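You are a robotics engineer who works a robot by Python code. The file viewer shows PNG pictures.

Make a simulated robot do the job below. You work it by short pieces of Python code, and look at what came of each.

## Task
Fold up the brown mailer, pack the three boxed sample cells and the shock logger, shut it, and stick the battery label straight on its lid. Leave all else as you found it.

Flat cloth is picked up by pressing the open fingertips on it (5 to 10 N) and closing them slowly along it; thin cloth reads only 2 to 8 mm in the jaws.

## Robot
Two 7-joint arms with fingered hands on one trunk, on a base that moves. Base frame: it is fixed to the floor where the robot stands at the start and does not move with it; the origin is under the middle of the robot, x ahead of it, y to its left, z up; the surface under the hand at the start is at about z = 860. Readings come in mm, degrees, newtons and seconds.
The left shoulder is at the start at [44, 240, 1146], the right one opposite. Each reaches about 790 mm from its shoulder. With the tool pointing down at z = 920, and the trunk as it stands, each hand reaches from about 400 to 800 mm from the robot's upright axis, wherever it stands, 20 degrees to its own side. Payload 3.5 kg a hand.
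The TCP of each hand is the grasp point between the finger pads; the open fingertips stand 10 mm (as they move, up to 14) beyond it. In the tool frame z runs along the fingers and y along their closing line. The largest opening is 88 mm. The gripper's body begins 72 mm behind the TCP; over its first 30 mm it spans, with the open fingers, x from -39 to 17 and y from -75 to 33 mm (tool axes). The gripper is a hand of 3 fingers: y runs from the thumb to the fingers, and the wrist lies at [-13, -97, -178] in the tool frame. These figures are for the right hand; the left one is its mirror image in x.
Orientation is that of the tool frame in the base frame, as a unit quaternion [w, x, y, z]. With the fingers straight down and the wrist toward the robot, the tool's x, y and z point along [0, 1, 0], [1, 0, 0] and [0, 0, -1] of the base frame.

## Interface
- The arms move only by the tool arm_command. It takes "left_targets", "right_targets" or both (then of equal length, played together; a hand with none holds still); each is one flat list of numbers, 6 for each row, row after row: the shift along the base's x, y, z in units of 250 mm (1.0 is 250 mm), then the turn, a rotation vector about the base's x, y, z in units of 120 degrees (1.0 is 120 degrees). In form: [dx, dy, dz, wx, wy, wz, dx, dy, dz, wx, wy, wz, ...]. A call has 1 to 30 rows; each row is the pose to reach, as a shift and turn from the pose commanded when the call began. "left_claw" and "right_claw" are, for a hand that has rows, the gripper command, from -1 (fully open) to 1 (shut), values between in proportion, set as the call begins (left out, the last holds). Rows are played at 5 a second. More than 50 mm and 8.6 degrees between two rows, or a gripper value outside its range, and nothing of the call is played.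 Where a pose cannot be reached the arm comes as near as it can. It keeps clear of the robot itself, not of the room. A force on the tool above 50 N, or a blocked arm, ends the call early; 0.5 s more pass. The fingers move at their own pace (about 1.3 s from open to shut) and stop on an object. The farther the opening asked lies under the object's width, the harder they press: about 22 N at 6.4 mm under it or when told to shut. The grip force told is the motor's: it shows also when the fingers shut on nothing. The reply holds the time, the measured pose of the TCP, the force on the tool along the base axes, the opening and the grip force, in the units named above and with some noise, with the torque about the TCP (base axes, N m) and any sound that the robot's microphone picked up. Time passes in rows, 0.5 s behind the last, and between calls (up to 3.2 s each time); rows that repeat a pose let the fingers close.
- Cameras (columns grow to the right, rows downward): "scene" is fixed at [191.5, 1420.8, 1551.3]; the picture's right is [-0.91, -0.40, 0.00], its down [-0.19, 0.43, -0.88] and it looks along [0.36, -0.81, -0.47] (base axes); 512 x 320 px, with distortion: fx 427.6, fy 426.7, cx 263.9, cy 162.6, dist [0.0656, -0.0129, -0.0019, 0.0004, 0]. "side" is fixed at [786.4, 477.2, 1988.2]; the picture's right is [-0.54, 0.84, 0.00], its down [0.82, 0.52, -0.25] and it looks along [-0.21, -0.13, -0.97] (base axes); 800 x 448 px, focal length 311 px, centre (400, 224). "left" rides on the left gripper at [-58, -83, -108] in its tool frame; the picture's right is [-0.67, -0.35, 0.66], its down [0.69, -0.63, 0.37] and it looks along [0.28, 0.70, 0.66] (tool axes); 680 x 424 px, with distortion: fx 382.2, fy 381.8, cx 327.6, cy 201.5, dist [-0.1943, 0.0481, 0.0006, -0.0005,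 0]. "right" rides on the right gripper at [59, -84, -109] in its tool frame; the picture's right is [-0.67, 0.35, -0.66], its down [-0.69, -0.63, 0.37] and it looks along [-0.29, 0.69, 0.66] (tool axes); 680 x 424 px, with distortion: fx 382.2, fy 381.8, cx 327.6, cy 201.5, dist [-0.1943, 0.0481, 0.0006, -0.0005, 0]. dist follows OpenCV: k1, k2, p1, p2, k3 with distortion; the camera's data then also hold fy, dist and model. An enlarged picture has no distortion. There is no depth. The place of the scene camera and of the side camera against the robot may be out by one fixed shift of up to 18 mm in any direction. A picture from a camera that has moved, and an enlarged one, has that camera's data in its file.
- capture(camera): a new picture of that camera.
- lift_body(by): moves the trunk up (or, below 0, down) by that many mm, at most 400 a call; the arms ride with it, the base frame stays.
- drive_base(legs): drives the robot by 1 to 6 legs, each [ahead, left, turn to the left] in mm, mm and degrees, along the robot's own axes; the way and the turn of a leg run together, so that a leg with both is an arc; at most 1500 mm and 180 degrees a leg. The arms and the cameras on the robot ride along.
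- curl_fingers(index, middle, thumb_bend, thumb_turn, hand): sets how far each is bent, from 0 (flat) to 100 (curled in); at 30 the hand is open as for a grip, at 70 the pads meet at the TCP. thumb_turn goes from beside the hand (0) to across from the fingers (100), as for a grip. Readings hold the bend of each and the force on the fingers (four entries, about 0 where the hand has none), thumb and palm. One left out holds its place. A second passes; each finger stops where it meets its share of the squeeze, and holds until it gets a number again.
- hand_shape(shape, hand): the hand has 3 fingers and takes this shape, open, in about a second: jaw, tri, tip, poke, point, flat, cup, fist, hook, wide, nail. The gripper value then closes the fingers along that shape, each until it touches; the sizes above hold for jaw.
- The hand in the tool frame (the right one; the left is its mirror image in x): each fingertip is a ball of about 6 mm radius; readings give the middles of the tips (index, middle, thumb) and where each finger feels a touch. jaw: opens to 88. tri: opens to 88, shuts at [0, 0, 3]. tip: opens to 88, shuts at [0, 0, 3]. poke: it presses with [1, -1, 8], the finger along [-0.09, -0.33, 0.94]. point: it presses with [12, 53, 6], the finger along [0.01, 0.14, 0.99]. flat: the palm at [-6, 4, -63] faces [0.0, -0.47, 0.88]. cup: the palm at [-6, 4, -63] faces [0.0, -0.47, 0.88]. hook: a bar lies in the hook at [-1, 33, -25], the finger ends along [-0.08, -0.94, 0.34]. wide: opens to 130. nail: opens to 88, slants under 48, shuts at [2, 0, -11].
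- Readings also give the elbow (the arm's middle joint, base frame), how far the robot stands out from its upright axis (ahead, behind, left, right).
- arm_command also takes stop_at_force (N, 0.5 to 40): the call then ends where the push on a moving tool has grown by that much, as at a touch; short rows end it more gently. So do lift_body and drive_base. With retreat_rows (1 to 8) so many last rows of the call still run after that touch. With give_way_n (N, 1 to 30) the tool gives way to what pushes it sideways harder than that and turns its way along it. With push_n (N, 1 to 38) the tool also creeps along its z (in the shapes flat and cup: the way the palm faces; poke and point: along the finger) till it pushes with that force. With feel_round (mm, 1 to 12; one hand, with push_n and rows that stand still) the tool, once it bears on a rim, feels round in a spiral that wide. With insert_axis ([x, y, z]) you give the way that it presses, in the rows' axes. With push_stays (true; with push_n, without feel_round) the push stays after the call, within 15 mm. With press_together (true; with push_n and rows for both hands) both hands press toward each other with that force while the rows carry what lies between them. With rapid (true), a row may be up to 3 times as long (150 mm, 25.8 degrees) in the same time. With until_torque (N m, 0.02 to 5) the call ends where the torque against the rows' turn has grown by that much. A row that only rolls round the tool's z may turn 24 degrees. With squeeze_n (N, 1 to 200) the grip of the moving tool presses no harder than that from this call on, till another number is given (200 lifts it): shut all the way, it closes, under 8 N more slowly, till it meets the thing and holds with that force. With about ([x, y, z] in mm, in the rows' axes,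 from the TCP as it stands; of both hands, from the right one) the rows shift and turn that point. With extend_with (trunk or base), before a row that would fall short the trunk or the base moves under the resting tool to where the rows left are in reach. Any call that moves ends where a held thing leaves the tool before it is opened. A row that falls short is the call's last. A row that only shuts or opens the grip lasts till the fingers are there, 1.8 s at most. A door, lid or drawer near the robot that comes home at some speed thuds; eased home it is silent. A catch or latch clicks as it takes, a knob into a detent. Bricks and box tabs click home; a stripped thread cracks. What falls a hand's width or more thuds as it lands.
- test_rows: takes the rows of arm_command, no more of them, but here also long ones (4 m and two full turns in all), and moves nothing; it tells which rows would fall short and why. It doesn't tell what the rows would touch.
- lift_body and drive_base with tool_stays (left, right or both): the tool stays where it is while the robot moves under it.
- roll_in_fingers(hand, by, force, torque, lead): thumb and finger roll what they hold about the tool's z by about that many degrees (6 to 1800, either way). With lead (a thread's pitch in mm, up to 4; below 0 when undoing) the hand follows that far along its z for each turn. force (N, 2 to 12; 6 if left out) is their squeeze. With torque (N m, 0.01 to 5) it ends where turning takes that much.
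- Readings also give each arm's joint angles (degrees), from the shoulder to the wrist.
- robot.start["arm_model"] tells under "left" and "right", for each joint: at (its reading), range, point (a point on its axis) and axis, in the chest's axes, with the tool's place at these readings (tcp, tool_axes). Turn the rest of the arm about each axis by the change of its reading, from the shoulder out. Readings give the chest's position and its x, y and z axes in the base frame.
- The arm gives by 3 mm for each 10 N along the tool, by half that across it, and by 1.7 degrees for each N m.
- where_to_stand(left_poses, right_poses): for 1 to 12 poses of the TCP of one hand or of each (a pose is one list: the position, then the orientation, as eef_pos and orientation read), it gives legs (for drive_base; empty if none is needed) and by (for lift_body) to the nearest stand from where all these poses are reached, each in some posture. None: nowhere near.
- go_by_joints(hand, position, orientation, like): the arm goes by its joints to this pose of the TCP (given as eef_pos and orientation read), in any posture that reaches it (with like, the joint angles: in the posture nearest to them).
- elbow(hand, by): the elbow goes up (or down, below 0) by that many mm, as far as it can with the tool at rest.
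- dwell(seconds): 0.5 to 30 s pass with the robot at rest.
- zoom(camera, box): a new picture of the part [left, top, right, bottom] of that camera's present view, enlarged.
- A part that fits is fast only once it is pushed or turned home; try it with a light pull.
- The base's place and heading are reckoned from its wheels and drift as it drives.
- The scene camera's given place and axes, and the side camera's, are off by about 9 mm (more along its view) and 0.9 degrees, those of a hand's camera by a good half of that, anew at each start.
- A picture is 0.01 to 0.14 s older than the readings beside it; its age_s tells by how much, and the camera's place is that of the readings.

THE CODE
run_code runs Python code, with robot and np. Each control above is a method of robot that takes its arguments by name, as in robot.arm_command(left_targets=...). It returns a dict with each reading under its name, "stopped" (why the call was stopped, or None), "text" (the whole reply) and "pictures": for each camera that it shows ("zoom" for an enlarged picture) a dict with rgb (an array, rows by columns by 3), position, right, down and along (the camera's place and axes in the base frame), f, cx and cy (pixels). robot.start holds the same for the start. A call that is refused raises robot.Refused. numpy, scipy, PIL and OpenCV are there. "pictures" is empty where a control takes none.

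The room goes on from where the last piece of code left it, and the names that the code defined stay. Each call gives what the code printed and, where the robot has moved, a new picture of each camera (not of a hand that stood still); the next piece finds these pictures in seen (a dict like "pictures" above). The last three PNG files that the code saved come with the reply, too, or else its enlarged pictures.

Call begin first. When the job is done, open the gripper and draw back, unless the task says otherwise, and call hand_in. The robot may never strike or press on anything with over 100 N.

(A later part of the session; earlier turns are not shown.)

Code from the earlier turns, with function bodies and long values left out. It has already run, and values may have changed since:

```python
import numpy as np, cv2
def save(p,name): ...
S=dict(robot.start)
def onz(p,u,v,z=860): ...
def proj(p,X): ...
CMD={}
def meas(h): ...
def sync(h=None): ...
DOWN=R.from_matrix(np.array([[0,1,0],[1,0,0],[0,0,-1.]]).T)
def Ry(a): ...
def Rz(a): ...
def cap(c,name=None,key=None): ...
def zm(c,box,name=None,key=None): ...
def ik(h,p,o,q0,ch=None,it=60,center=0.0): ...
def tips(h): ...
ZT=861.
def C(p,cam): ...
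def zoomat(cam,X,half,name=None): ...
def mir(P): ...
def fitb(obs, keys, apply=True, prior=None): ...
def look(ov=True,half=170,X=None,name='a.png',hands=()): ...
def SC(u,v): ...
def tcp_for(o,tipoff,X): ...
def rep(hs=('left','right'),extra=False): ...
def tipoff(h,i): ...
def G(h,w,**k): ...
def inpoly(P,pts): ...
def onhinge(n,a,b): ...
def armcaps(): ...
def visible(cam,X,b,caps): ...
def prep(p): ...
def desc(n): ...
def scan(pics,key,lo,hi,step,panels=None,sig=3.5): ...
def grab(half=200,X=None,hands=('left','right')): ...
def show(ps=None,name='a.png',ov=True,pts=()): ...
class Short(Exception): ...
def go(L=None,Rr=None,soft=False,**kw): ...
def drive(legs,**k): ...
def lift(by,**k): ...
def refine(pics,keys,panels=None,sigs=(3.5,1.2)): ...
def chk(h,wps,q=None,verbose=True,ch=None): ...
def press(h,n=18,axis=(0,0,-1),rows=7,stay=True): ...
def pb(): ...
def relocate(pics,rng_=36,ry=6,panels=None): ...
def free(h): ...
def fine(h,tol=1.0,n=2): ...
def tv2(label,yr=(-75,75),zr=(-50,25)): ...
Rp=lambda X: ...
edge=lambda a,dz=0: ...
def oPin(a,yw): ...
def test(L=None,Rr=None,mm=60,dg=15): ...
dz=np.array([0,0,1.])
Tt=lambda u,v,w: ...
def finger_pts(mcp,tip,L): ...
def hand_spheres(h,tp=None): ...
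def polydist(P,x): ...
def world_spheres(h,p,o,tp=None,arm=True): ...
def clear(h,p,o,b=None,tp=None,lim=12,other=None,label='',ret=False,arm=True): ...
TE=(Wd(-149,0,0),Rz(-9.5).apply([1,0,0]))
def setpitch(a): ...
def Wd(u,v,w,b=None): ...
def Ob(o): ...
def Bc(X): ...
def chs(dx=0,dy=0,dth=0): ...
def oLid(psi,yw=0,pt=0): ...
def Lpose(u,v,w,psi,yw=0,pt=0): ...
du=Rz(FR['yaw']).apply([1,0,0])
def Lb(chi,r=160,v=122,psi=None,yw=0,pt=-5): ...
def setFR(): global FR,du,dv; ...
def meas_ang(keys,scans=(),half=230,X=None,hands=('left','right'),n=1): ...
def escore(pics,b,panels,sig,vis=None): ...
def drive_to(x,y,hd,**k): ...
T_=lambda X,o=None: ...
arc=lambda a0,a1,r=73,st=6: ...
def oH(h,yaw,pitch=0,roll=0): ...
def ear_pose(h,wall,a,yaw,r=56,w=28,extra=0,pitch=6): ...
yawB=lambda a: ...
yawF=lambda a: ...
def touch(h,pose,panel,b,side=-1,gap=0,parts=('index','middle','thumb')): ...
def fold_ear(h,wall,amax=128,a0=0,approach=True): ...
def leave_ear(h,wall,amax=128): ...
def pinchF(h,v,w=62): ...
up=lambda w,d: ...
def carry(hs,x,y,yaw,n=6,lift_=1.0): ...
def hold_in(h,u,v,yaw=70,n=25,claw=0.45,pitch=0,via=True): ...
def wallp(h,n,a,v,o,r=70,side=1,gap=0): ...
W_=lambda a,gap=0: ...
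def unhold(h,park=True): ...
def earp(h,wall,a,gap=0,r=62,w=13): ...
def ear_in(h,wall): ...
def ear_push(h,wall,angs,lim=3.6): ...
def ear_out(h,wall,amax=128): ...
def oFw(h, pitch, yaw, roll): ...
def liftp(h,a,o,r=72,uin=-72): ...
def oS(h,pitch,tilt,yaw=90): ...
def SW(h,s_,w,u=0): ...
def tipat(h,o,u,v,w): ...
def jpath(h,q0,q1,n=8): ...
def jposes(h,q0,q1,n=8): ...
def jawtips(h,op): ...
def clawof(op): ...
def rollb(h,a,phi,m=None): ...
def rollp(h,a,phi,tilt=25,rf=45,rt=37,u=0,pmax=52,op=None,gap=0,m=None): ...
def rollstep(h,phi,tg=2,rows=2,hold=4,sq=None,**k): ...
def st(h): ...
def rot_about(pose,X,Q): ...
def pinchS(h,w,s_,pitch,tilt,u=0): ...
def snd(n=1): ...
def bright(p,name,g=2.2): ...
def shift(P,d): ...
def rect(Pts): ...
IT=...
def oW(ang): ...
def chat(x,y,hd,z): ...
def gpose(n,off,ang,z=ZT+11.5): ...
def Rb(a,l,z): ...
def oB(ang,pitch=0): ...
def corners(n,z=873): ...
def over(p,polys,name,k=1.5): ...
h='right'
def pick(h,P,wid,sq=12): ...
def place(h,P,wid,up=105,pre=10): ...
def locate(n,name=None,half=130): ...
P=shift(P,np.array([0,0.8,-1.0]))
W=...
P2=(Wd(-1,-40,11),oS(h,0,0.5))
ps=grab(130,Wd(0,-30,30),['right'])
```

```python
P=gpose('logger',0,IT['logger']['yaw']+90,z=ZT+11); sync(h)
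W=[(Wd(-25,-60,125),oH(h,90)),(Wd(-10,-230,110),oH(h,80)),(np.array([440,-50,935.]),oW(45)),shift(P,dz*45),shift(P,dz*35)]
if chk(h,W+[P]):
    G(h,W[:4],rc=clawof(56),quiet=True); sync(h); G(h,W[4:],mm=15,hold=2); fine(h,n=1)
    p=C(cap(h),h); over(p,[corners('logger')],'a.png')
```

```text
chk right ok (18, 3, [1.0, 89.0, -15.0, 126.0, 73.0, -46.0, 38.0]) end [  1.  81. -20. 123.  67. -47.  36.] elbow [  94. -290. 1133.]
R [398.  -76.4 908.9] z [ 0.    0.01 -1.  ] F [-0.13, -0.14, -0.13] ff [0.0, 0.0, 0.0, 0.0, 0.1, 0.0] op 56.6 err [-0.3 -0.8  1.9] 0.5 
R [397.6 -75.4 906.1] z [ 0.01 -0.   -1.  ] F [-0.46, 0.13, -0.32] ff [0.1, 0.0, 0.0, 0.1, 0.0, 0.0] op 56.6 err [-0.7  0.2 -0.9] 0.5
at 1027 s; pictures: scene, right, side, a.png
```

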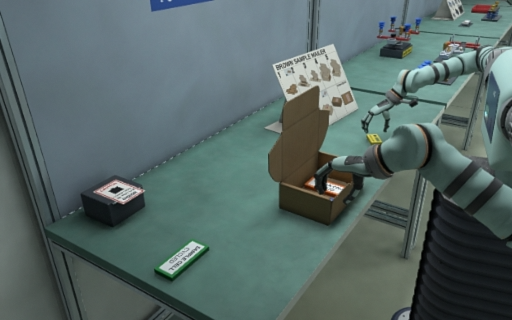

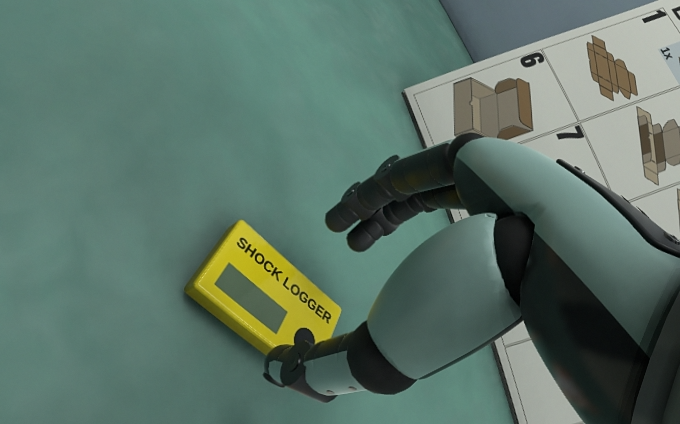

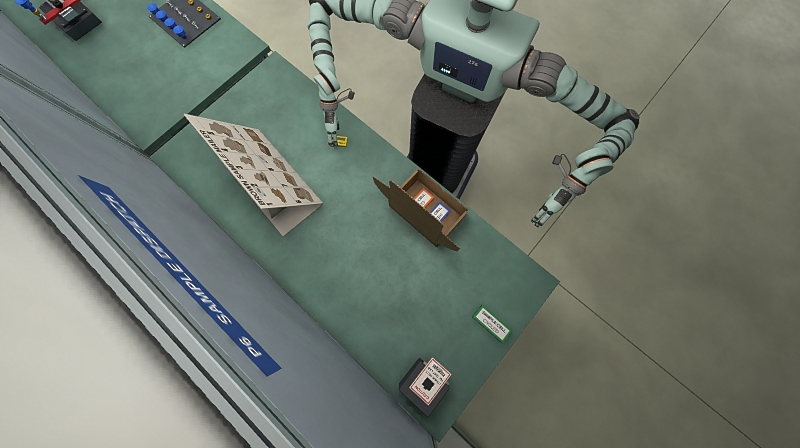

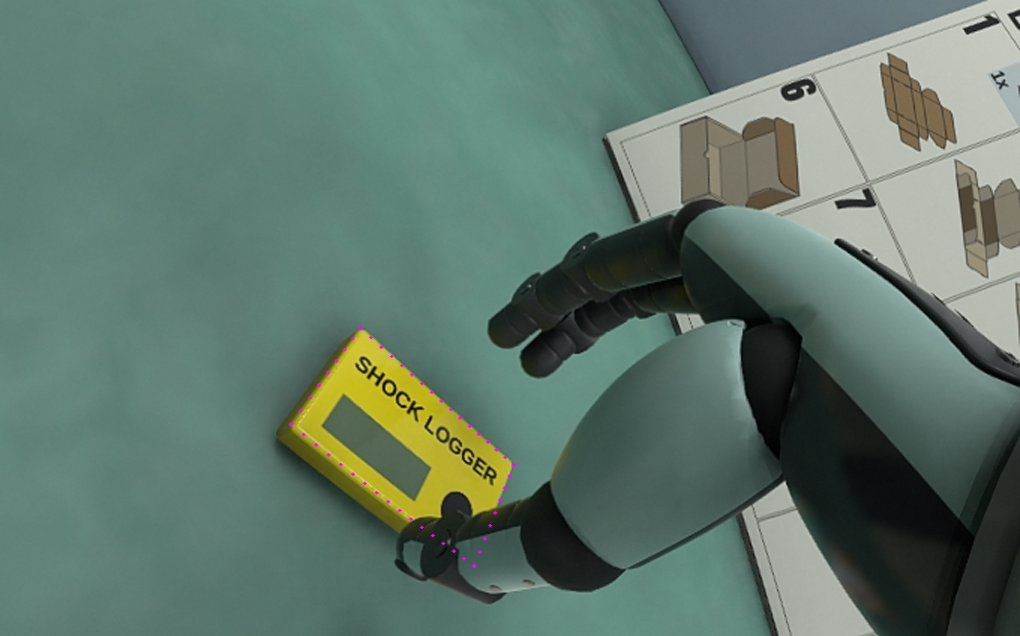

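```python
pick(h,shift(P,dz*0.5),39,sq=8); LOGW=meas(h)[0][2]-20-ZT; print(LOGW)
W=[shift(CMD[h],dz*30),(np.array([440,-150,990.]),oW(30)*Ry(0))]
W[1]=(W[1][0],Rz(45)*Ry(-12)*DOWN)
if chk(h,W): G(h,W,mm=20,hold=1)
zoomat('side',[640,-130,960],130,'a.png')
```

```text
R [397.1 -73.9 874.8] z [-0. -0. -1.] F [-0.03, 0.13, 0.05] ff [0.0, 0.0, 0.0, 0.1, 0.0, 0.1] op 56.6 err [-1.2  1.7  2.3] 0.2 
tips z [10.2  9.8 10.8]
R [397.1 -73.9 874.7] z [-0. -0. -1.] F [0.09, -0.14, 0.09] ff [4.3, 3.1, 0.1, 0.0, 7.4, 0.0] op 34.7 err [-1.2  1.7  2.2] 0.2 
tips z [10.5  9.7 12.1]
R [396.5 -74.3 895.5] z [-0. -0. -1.] F [0.01, 0.23, -0.28] ff [4.3, 3.1, 0.0, 0.0, 7.5, 0.0] op 34.7 err [-1.8  1.3  3. ] 0.2 
14.5
chk right ok (17, 0, [-2.0, 84.0, -9.0, 127.0, 76.0, -53.0, 36.0]) end [ -8.  81.  11. 105. 127. -58. -26.] elbow [  72. -297. 1147.]
R [ 437.9 -150.   989.7] z [ 0.15  0.15 -0.98] F [0.0, 0.9, -0.4] ff [4.3, 3.4, 0.1, 0.0, 7.6, 0.1] op 34.3 err [-2.1  0.  -0.3] 0.6
at 1036 s; pictures: scene, right, side, a.png
```

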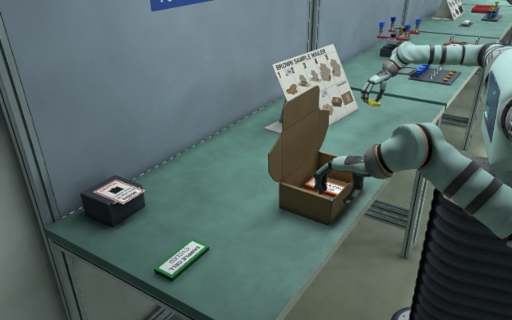

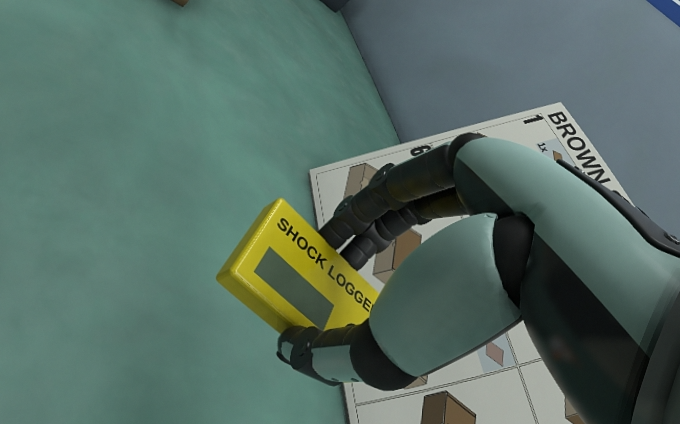

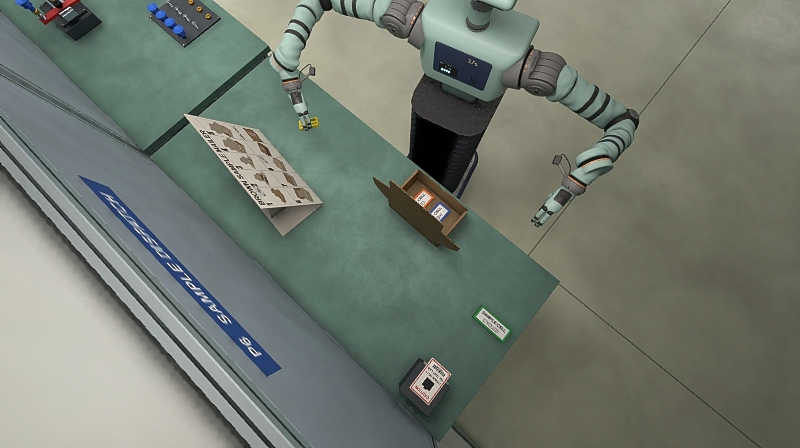

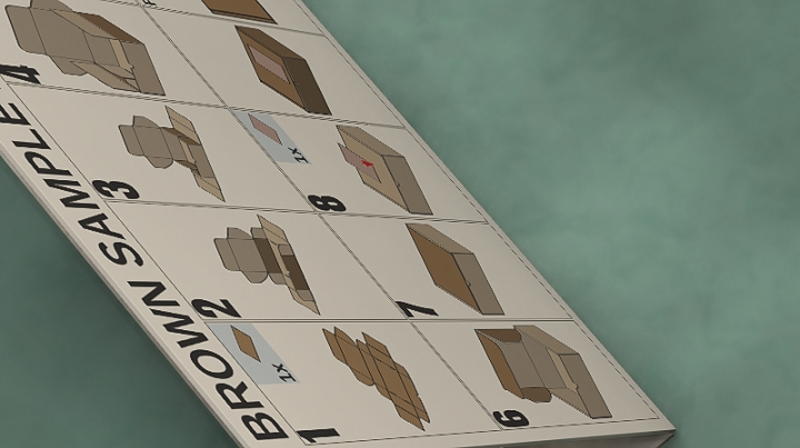

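```python
W=[(np.array([440,-290,1010.]),Rz(5)*Ry(-28)*DOWN),(np.array([430,-330,1010.]),Rz(-25)*Ry(-35)*DOWN)]
if chk(h,W): G(h,W,mm=22,hold=1)
p=C(cap(h),h); print(proj(p,np.array([[590,-150,900],[565,-240,900],[545,-330,900]])))
```

```text
chk right ok (27, 1, [-14.0, 43.0, 37.0, 117.0, 41.0, -56.0, 40.0]) end [-14.  43.  37. 117.  41. -56.  40.] elbow [  -3. -221.  993.]
R [ 428.4 -329.5 1010.9] z [ 0.52 -0.24 -0.82] F [0.2, 0.4, 0.5] ff [4.2, 2.8, 0.0, 0.0, 7.3, 0.1] op 34.2 err [-1.6  0.5  0.9] 0.1 
[[-147.98733521   63.66613945]
 [  23.48003934  178.71033681]
 [ 143.12353827  261.30854143]]
at 1038 s; pictures: scene, right, side
```

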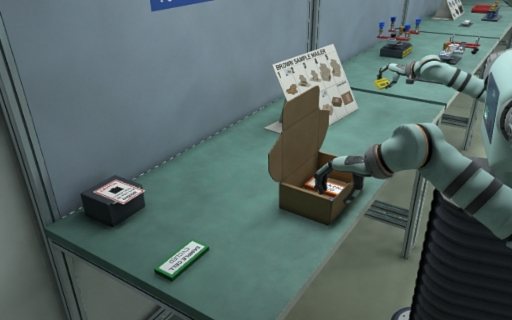

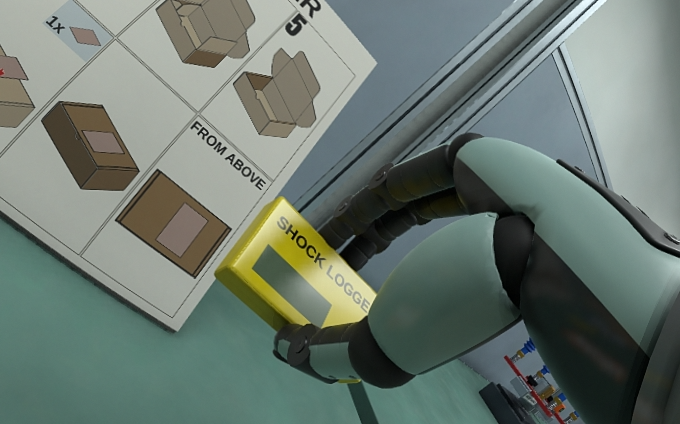

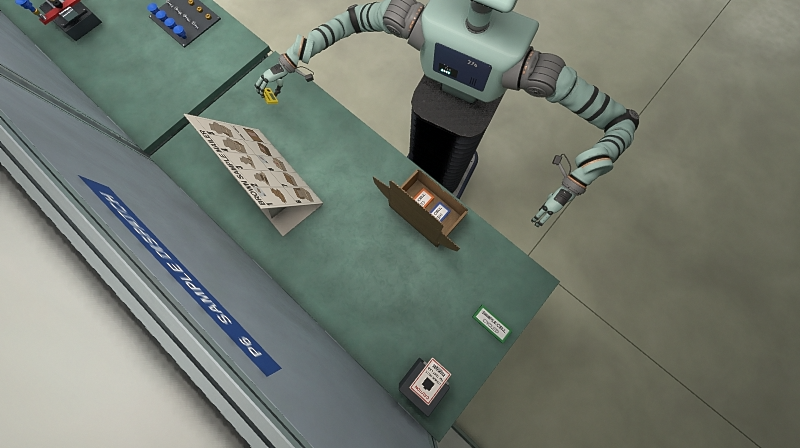

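```python
pz=zm(h,[85,160,275,280]); save(pz,'a.png'); save(zm(h,[0,80,200,205]),'b.png')
```

```text
at 1038 s; pictures: a.png, b.png
```

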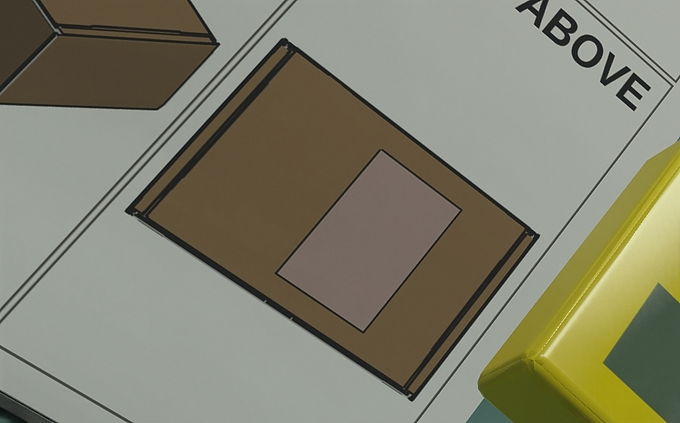

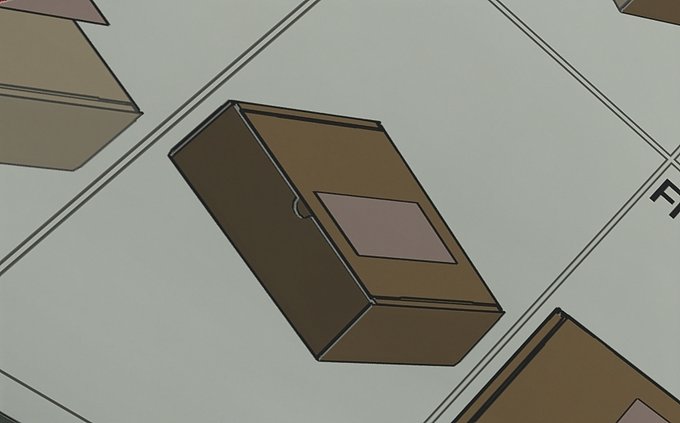

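```python
Hm=cv2.getPerspectiveTransform(np.float32([[284,39],[539,236],[412,401],[126,211]]),np.float32([[78,120],[78,-120],[-78,-120],[-78,120]]))
Lc=cv2.perspectiveTransform(np.float32([[[382,150],[461,210],[363,332],[276,273]]]),Hm)[0]; print(Lc.round(1),Lc.mean(0)); print(cv2.perspectiveTransform(np.float32([[[278,309]]]),Hm))
W=[(np.array([400,-260,1040.]),Rz(15)*Ry(-20)*DOWN)]
if chk(h,W): G(h,W,mm=22,hold=1); print(S['right_joint angles'])
locate('green')
Pg=gpose('green',0,IT['green']['yaw']-90)
PL={'g':Pg,'gu':shift(Pg,dz*60),'p':(Wd(-2,41,24),oH('left',90)),'pu':(Wd(-2,41,115),oH('left',90))}
PRr={'p':(Wd(0,-40,26),oH('right',90)),'pu':(Wd(0,-40,115),oH('right',90))}
res=[]
for x in (20,50,80):
  for y in (400,460,520):
    for hd in (-10,5):
      for z in (1150,1196):
        if (np.array([x,y,864])-TE[0])@TE[1]>-285: continue
        ch=chat(x,y,hd,z); ms=[]
        for hh,D in (('left',PL),('right',PRr)):
          for k,P in D.items():
            q,e,mg,pts=ik(hh,*P,[50,40,-40,90,100,-70,-20],ch,center=0.5,it=45); ms.append(round(mg if e<2 else -e))
        res.append((min(ms),x,y,hd,z,ms,round(-(np.array([x,y,864])-TE[0])@TE[1])))
res.sort(reverse=True)
for r in res[:8]: print(r)
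```

```text
[[ 57.3  17. ]
 [ 57.2 -57.9]
 [-56.8 -57.9]
 [-56.9  17.8]] [  0.20984268 -20.234638  ]
[[[-76.32795      0.46008205]]]
chk right ok (28, 0, [-24.0, 55.0, 36.0, 116.0, 50.0, -47.0, 41.0]) end [-32.  68.  44. 110. 110. -55.  -5.] elbow [ -25. -285. 1121.]
R [ 399.4 -260.5 1040.7] z [ 0.33  0.09 -0.94] F [0.2, 0.6, -0.6] ff [4.2, 3.5, 0.0, 0.0, 7.8, 0.0] op 34.4 err [-0.6 -0.5  0.7] 0.2 
[-42.9, 74.1, 46.5, 110.1, 114.7, -43.9, -10.7]
green (array([689.5, 772.2, 873. ]), np.float64(114.5), np.float64(40.2), np.float64(80.5)) moved 0.1
(45, 20, 460, -10, 1196, [65, 71, 51, 45, 50, 45], 336)
(44, 20, 520, -10, 1196, [69, 67, 50, 53, 51, 44], 346)
(44, 20, 460, -10, 1150, [70, 69, 47, 44, 47, 44], 336)
(39, 20, 520, -10, 1150, [68, 65, 52, 51, 47, 39], 346)
(39, 20, 400, -10, 1196, [58, 64, 45, 39, 52, 46], 326)
(39, 20, 400, -10, 1150, [63, 67, 42, 39, 48, 45], 326)
(37, 50, 520, -10, 1196, [63, 58, 51, 46, 43, 37], 316)
(37, 50, 460, -10, 1196, [66, 61, 44, 38, 42, 37], 306)
at 1040 s; pictures: scene, right, side, 1181_zoom.png
```

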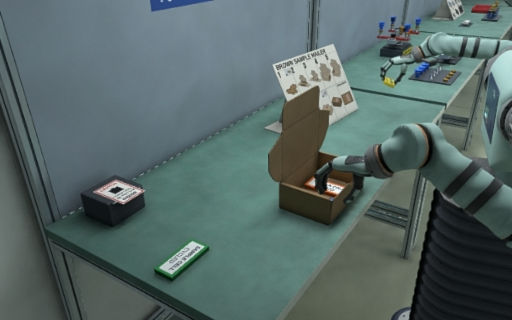

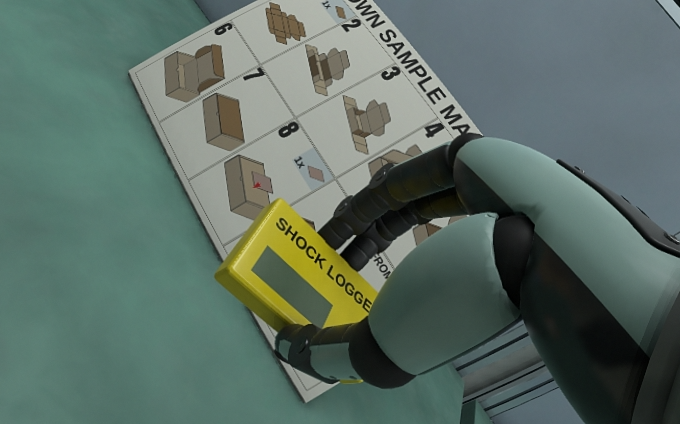

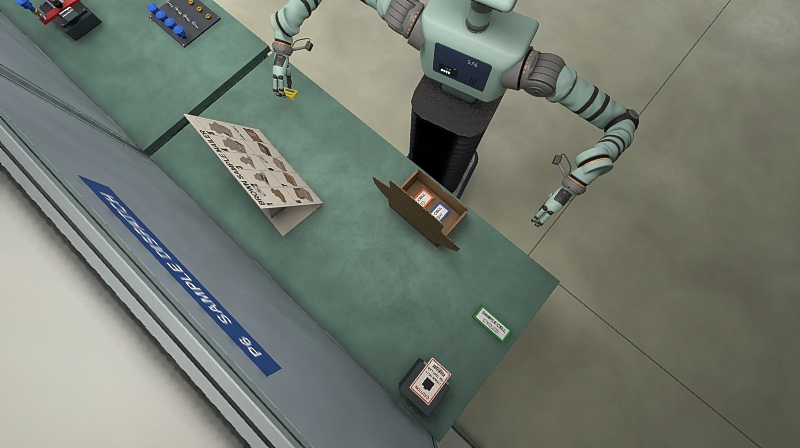

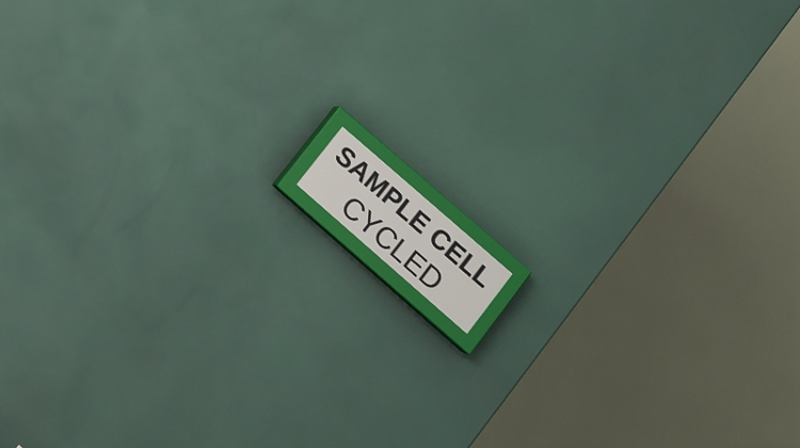

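```python
drive([[0,0,-14.5]]); drive_to(20,480,-10); rep()
h='left'; Pg=gpose('green',0,IT['green']['yaw']-90)
W=[shift(Pg,dz*130-du*30),shift(Pg,dz*60),shift(Pg,dz*40)]
if chk(h,W+[Pg]):
    G(h,W[:2],lc=clawof(72),quiet=True); sync(h); G(h,W[2:],mm=15,hold=2); fine(h,n=1)
    p=C(cap(h),h); over(p,[corners('green')],'a.png')
    ps=grab(110,[690,772,890],[]); show(ps[:2],'b.png',ov=False,pts=list(tips(h)))
```

```text
base [-10.9, 238.5, -9.7] None
base [20.9, 481.8, -10.0] None
L [ 488.3  827.8 1080. ] z [ 0.25 -0.09 -0.96] F [0.0, -0.5, -0.2] ff [0.0, 0.0, 0.1, 0.1, 0.0, 0.0] op 38.4 err [0. 0. 0.] 0.0 
R [ 293.7  -98.7 1041.4] z [ 0.34  0.01 -0.94] F [-0.4, 0.1, -0.5] ff [4.2, 3.7, 0.1, 0.1, 7.8, 0.0] op 34.4 err [0. 0. 0.] 0.0 
chk left ok (24, 0, [-4.0, 78.0, 22.0, 120.0, 91.0, -70.0, 39.0]) end [ 42.  53. -29.  70.  69. -64.  33.] elbow [ 322.  885. 1063.]
L [688.9 771.6 912.1] z [ 0.  0. -1.] F [0.27, 0.12, 0.15] ff [0.0, 0.0, 0.0, 0.0, 0.0, 0.0] op 74.3 err [-0.6 -0.6 -0.4] 0.3 
L [688.9 771.6 912.1] z [ 0.  0. -1.] F [0.27, 0.12, 0.15] ff [0.0, 0.0, 0.0, 0.0, 0.0, 0.0] op 74.3 err [-0.6 -0.6 -0.4] 0.3
at 1048 s; pictures: scene, right, left, side, a.png, b.png
```

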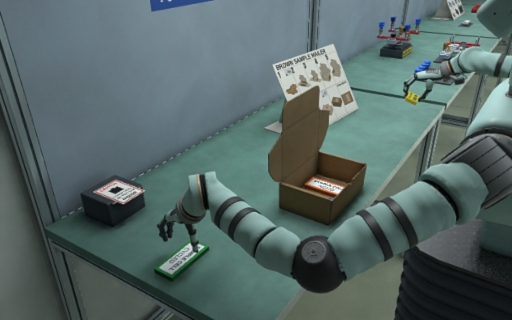

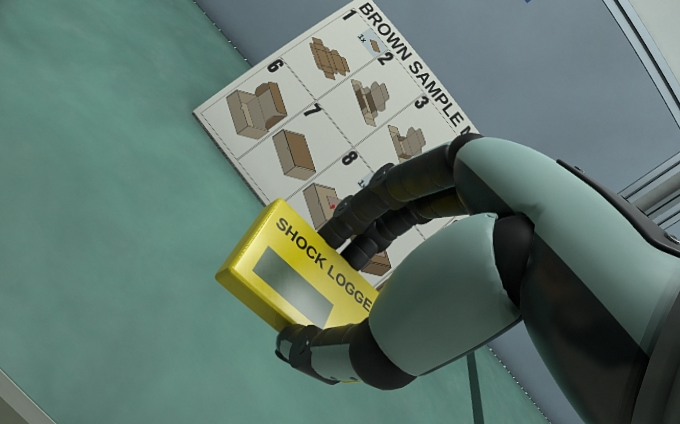

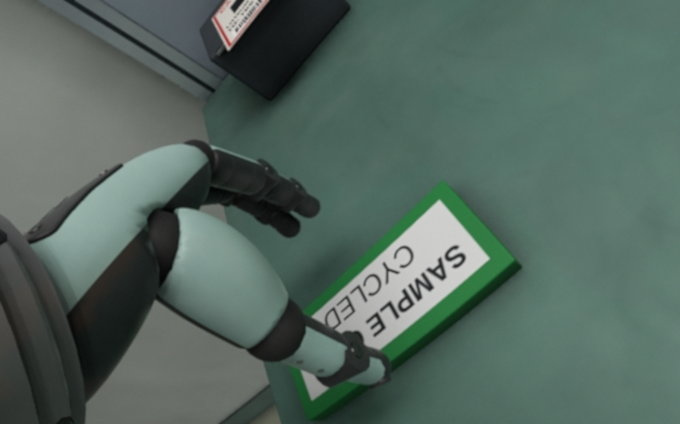

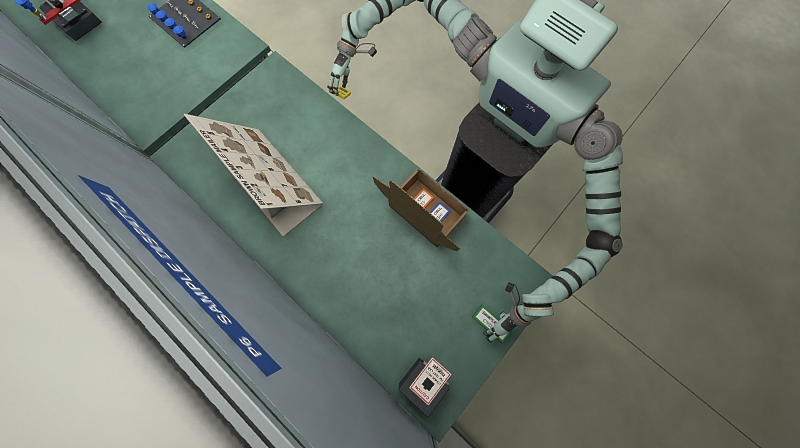

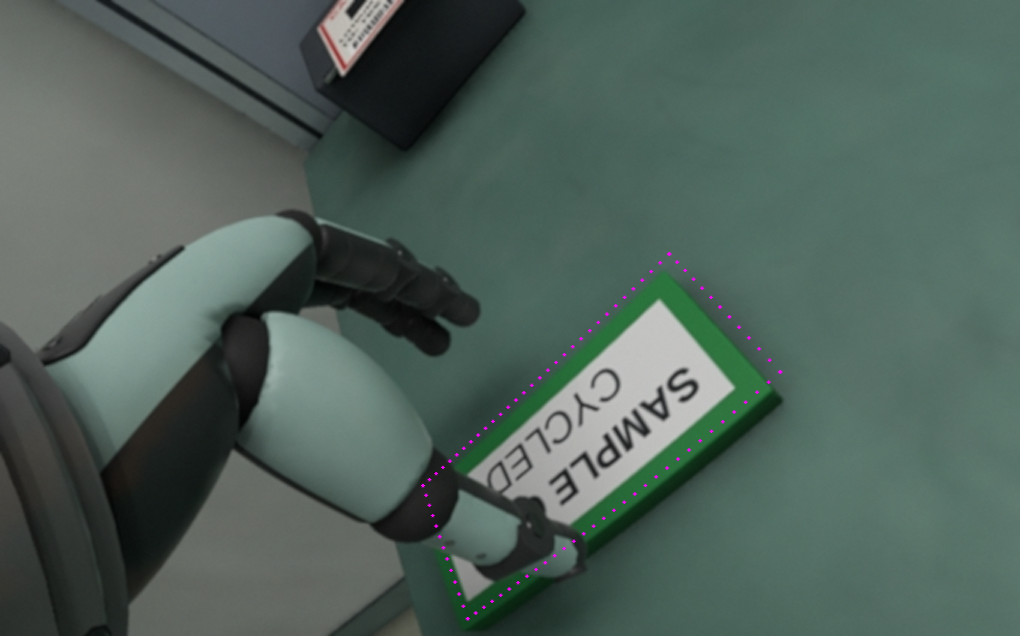

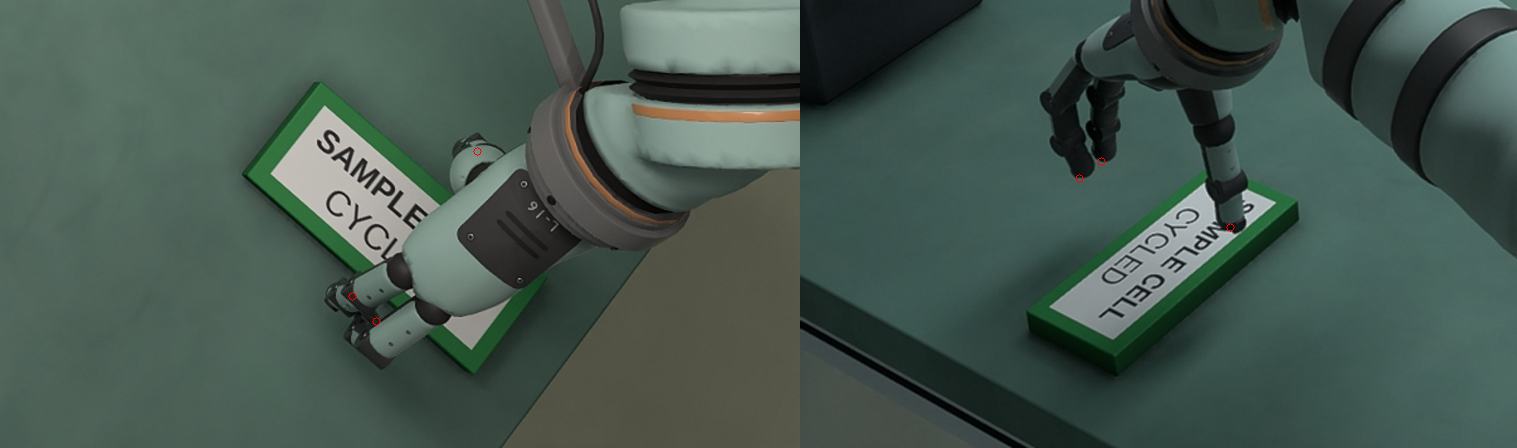

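```python
A=onz(p,(665+.5)/1.5-.5,(272+.5)/1.5-.5,z=873); B=onz(p,(774+.5)/1.5-.5,(386+.5)/1.5-.5,z=873); print(A,B,corners('green'))
cg=corners('green'); d=(A+B)/2-(cg[2]+cg[3])/2; print(d)
Pg=shift(gpose('green',0,IT['green']['yaw']-90,z=ZT+11),d*0.6)
pick(h,Pg,56); GW=meas(h)[0][2]-20-ZT; print(GW)
```

```text
[702.99989091 709.70808279 873.        ] [649.8649542  717.27033782 873.        ] [[672.52957373 840.43675426 873.        ]
 [727.76156742 831.19408834 873.        ]
 [706.47042627 703.96324574 873.        ]
 [651.23843258 713.20591166 873.        ]]
[-2.42200687  4.9046316   0.        ]
L [686.9 773.6 871.1] z [-0.  0. -1.] F [-0.3, -0.35, 0.02] ff [0.0, 0.1, 0.0, 0.0, 0.1, 0.1] op 74.3 err [-1.1 -1.5 -0.9] 0.3 
tips z [6.2 5.4 7.3]
L [687.  773.7 870.8] z [-0.  0. -1.] F [0.09, 0.11, 0.24] ff [7.1, 3.7, 0.0, 0.0, 10.8, 0.0] op 50.4 err [-1.  -1.4 -1.2] 0.3 
tips z [5.2 6.4 7.3]
L [685.3 773.8 892.9] z [-0.  0. -1.] F [0.12, 0.27, -1.21] ff [6.8, 3.9, 0.1, 0.0, 10.7, 0.0] op 51.4 err [-2.7 -1.3  0.9] 0.3 
11.899999999999977
at 1054 s; pictures: scene, left, side
```

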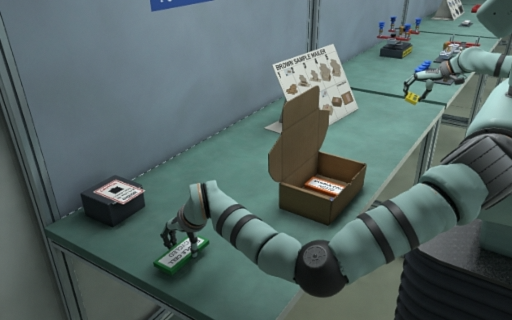

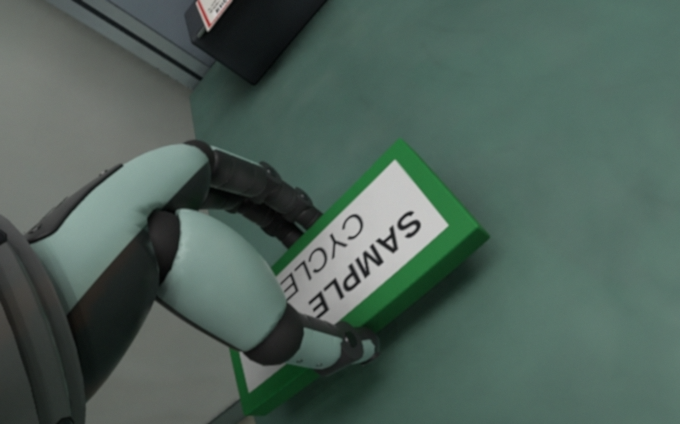

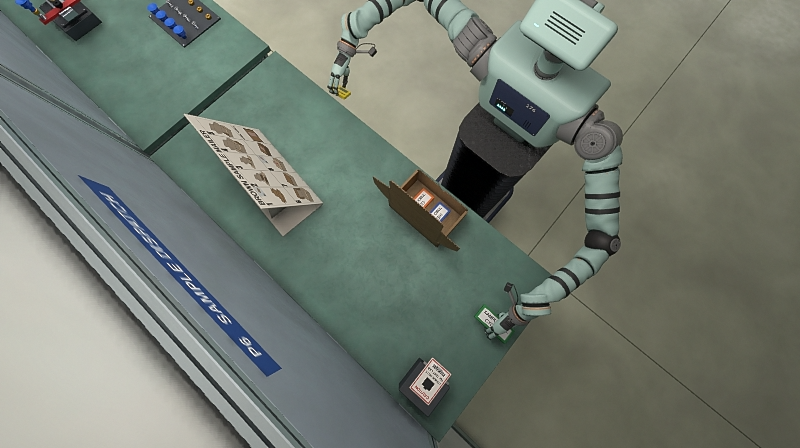

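```python
P3=(Wd(2,41,22),oH(h,90))
W=[shift(CMD[h],dz*70),(Wd(60,360,120),oH(h,40)),(Wd(-25,270,120),oH(h,88)),(Wd(-22,110,118),oH(h,90)),(Wd(-8,41,115),oH(h,90))]
for x in W[2:]+[P3,shift(P3,dz*80)]: clear(h,*x,lim=14)
if chk(h,W+[P3]):
    sync(h); G(h,W,mm=24,hold=2); fine(h,n=1)
ps=grab(130,Wd(0,30,70),['left']); show(ps,'c.png',pts=list(tips(h)))
pt,ot=meas(h); cc=np.array([pt+ot.apply([a*64.5,b*28,-2]) for a,b in ((1,1),(1,-1),(-1,-1),(-1,1))])
over(ps[0],[cc],'a.png',k=1); over(ps[2],[cc],'b.png',k=1)
```

```text
left clear
 left clear
 left clear
 left index2/base:11 middle2/base:12 thumb2/base:13
 left clear
chk left ok (33, 2, [39.0, 63.0, -23.0, 106.0, 131.0, -97.0, -19.0]) end [ 54.  31. -48.  91. 100. -81. -12.] elbow [ 368.  759. 1035.]
L [464.3 416.9 981.1] z [ 0. -0. -1.] F [0.1, -0.28, -1.28] ff [7.1, 3.9, 0.0, 0.1, 11.3, 0.0] op 50.8 err [1.8 2.3 2.1] 0.1 
L [462.3 414.2 978. ] z [ 0. -0. -1.] F [0.59, -0.1, -1.28] ff [7.5, 3.6, 0.0, 0.0, 11.1, 0.1] op 50.1 err [-0.2 -0.4 -1. ] 0.1
at 1061 s; pictures: scene, left, side, c.png, a.png, b.png
```

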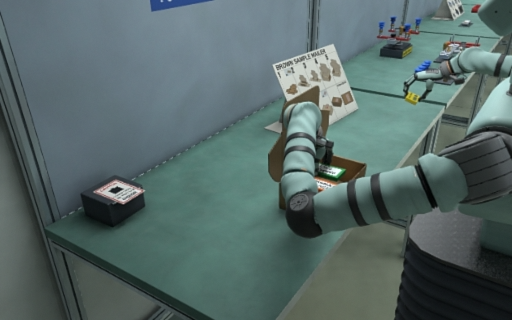

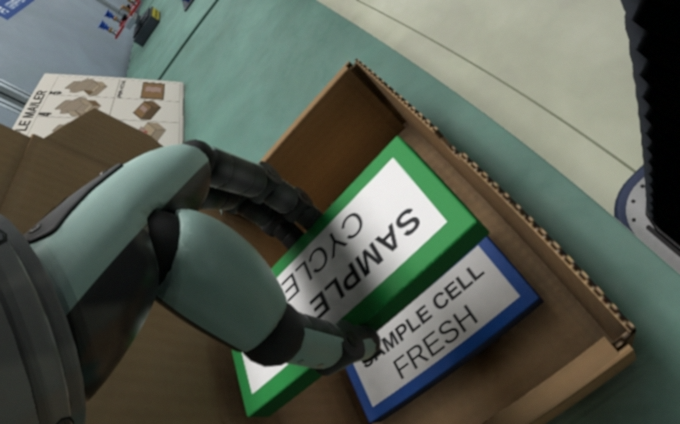

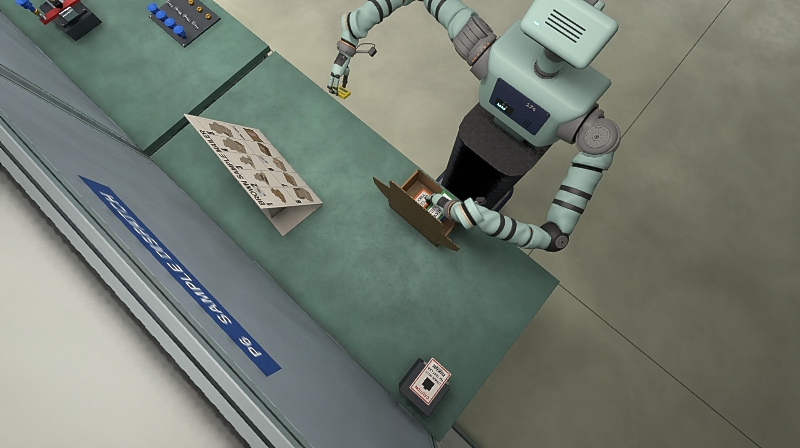

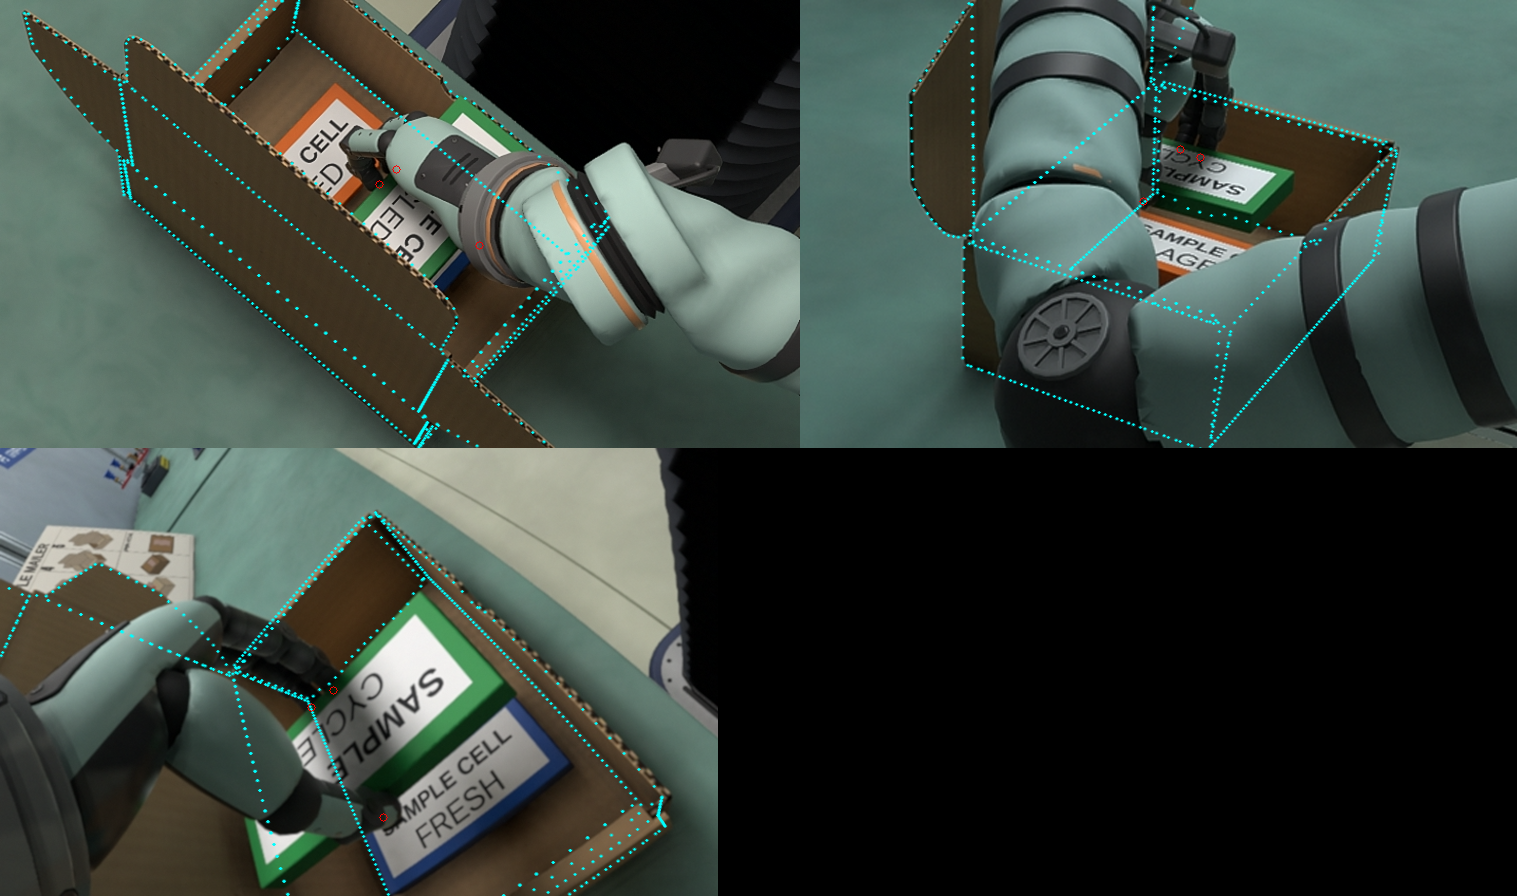

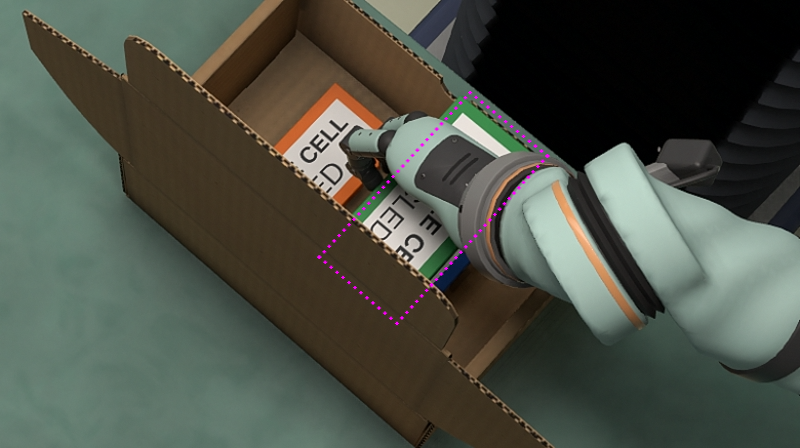

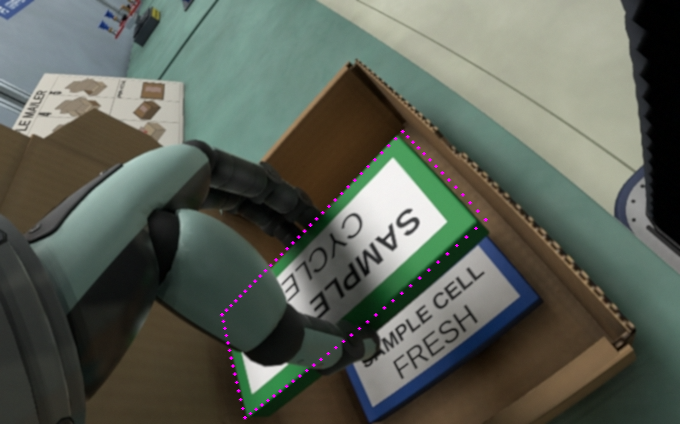

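```python
P3=(Wd(-1,42,22),oH(h,90))
place(h,P3,56,up=100)
save(zm('left',[200,100,600,424]),'a.png')
W=[(Wd(-30,130,135),oH(h,80)),(Wd(-30,330,160),oH(h,55,10))]
if chk(h,W): G(h,W,quiet=True)
h='right'; P4=(Wd(0,-40,26),oH(h,90))
W=[(Wd(-40,-330,150),oH(h,60,5)),(Wd(-25,-150,125),oH(h,88)),shift(P4,dz*90)]
for x in W+[P4]: clear(h,*x,lim=14,other=meas('left'))
sync(h)
if chk(h,W+[P4]): G(h,W,mm=26,hold=2); fine(h,n=1)
ps=grab(130,Wd(0,-10,50),['right']); show(ps,'c.png')
```

```text
L [470.3 414.6 896.3] z [-0.  0. -1.] F [0.21, 0.32, -1.16] ff [7.1, 3.7, 0.1, 0.0, 10.7, 0.0] op 51.0 err [0.7 0.2 0.3] 0.2 
L [470.  413.5 887.4] z [-0.  0. -1.] F [0.4, -0.1, -0.4] ff [6.9, 3.9, 0.0, 0.0, 11.2, 0.0] op 51.0 err [0. 0. 0.] 0.0 STOP stopped in row 6 (left hand): the force on the tool changed 
w [-0.5 41.2 23.4]
L [468.6 413.6 887.2] z [-0.  0. -1.] F [0.25, 0.07, 0.22] ff [0.1, 0.1, 0.0, 0.0, 0.1, 0.1] op 67.4 err [-1.4  0.1 -0.2] 0.0 
[]
chk left ok (25, 1, [37.0, 66.0, -22.0, 119.0, 114.0, -79.0, 2.0]) end [ 16.  76.  -2. 116. 121. -71.  -8.] elbow [ 218.  984. 1124.]
 right clear
 right clear
 right clear
 right clear
chk right ok (31, 0, [12.0, 80.0, -0.0, 106.0, 133.0, -79.0, -22.0]) end [ 49.  39. -44.  94. 106. -83. -17.] elbow [ 221.   67. 1039.]
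R [458.4 333.  978.5] z [ 0.  0. -1.] F [0.22, 0.11, -0.33] ff [4.4, 3.4, 0.0, 0.0, 7.8, 0.0] op 33.3 err [ 2.  -0.5 -1.5] 0.2 
R [456.  333.7 980.2] z [-0. -0. -1.] F [-0.04, 0.13, -0.59] ff [4.4, 3.4, 0.1, 0.0, 7.7, 0.0] op 33.3 err [-0.4  0.2  0.2] 0.2
at 1078 s; pictures: scene, right, left, side, a.png, c.png
```

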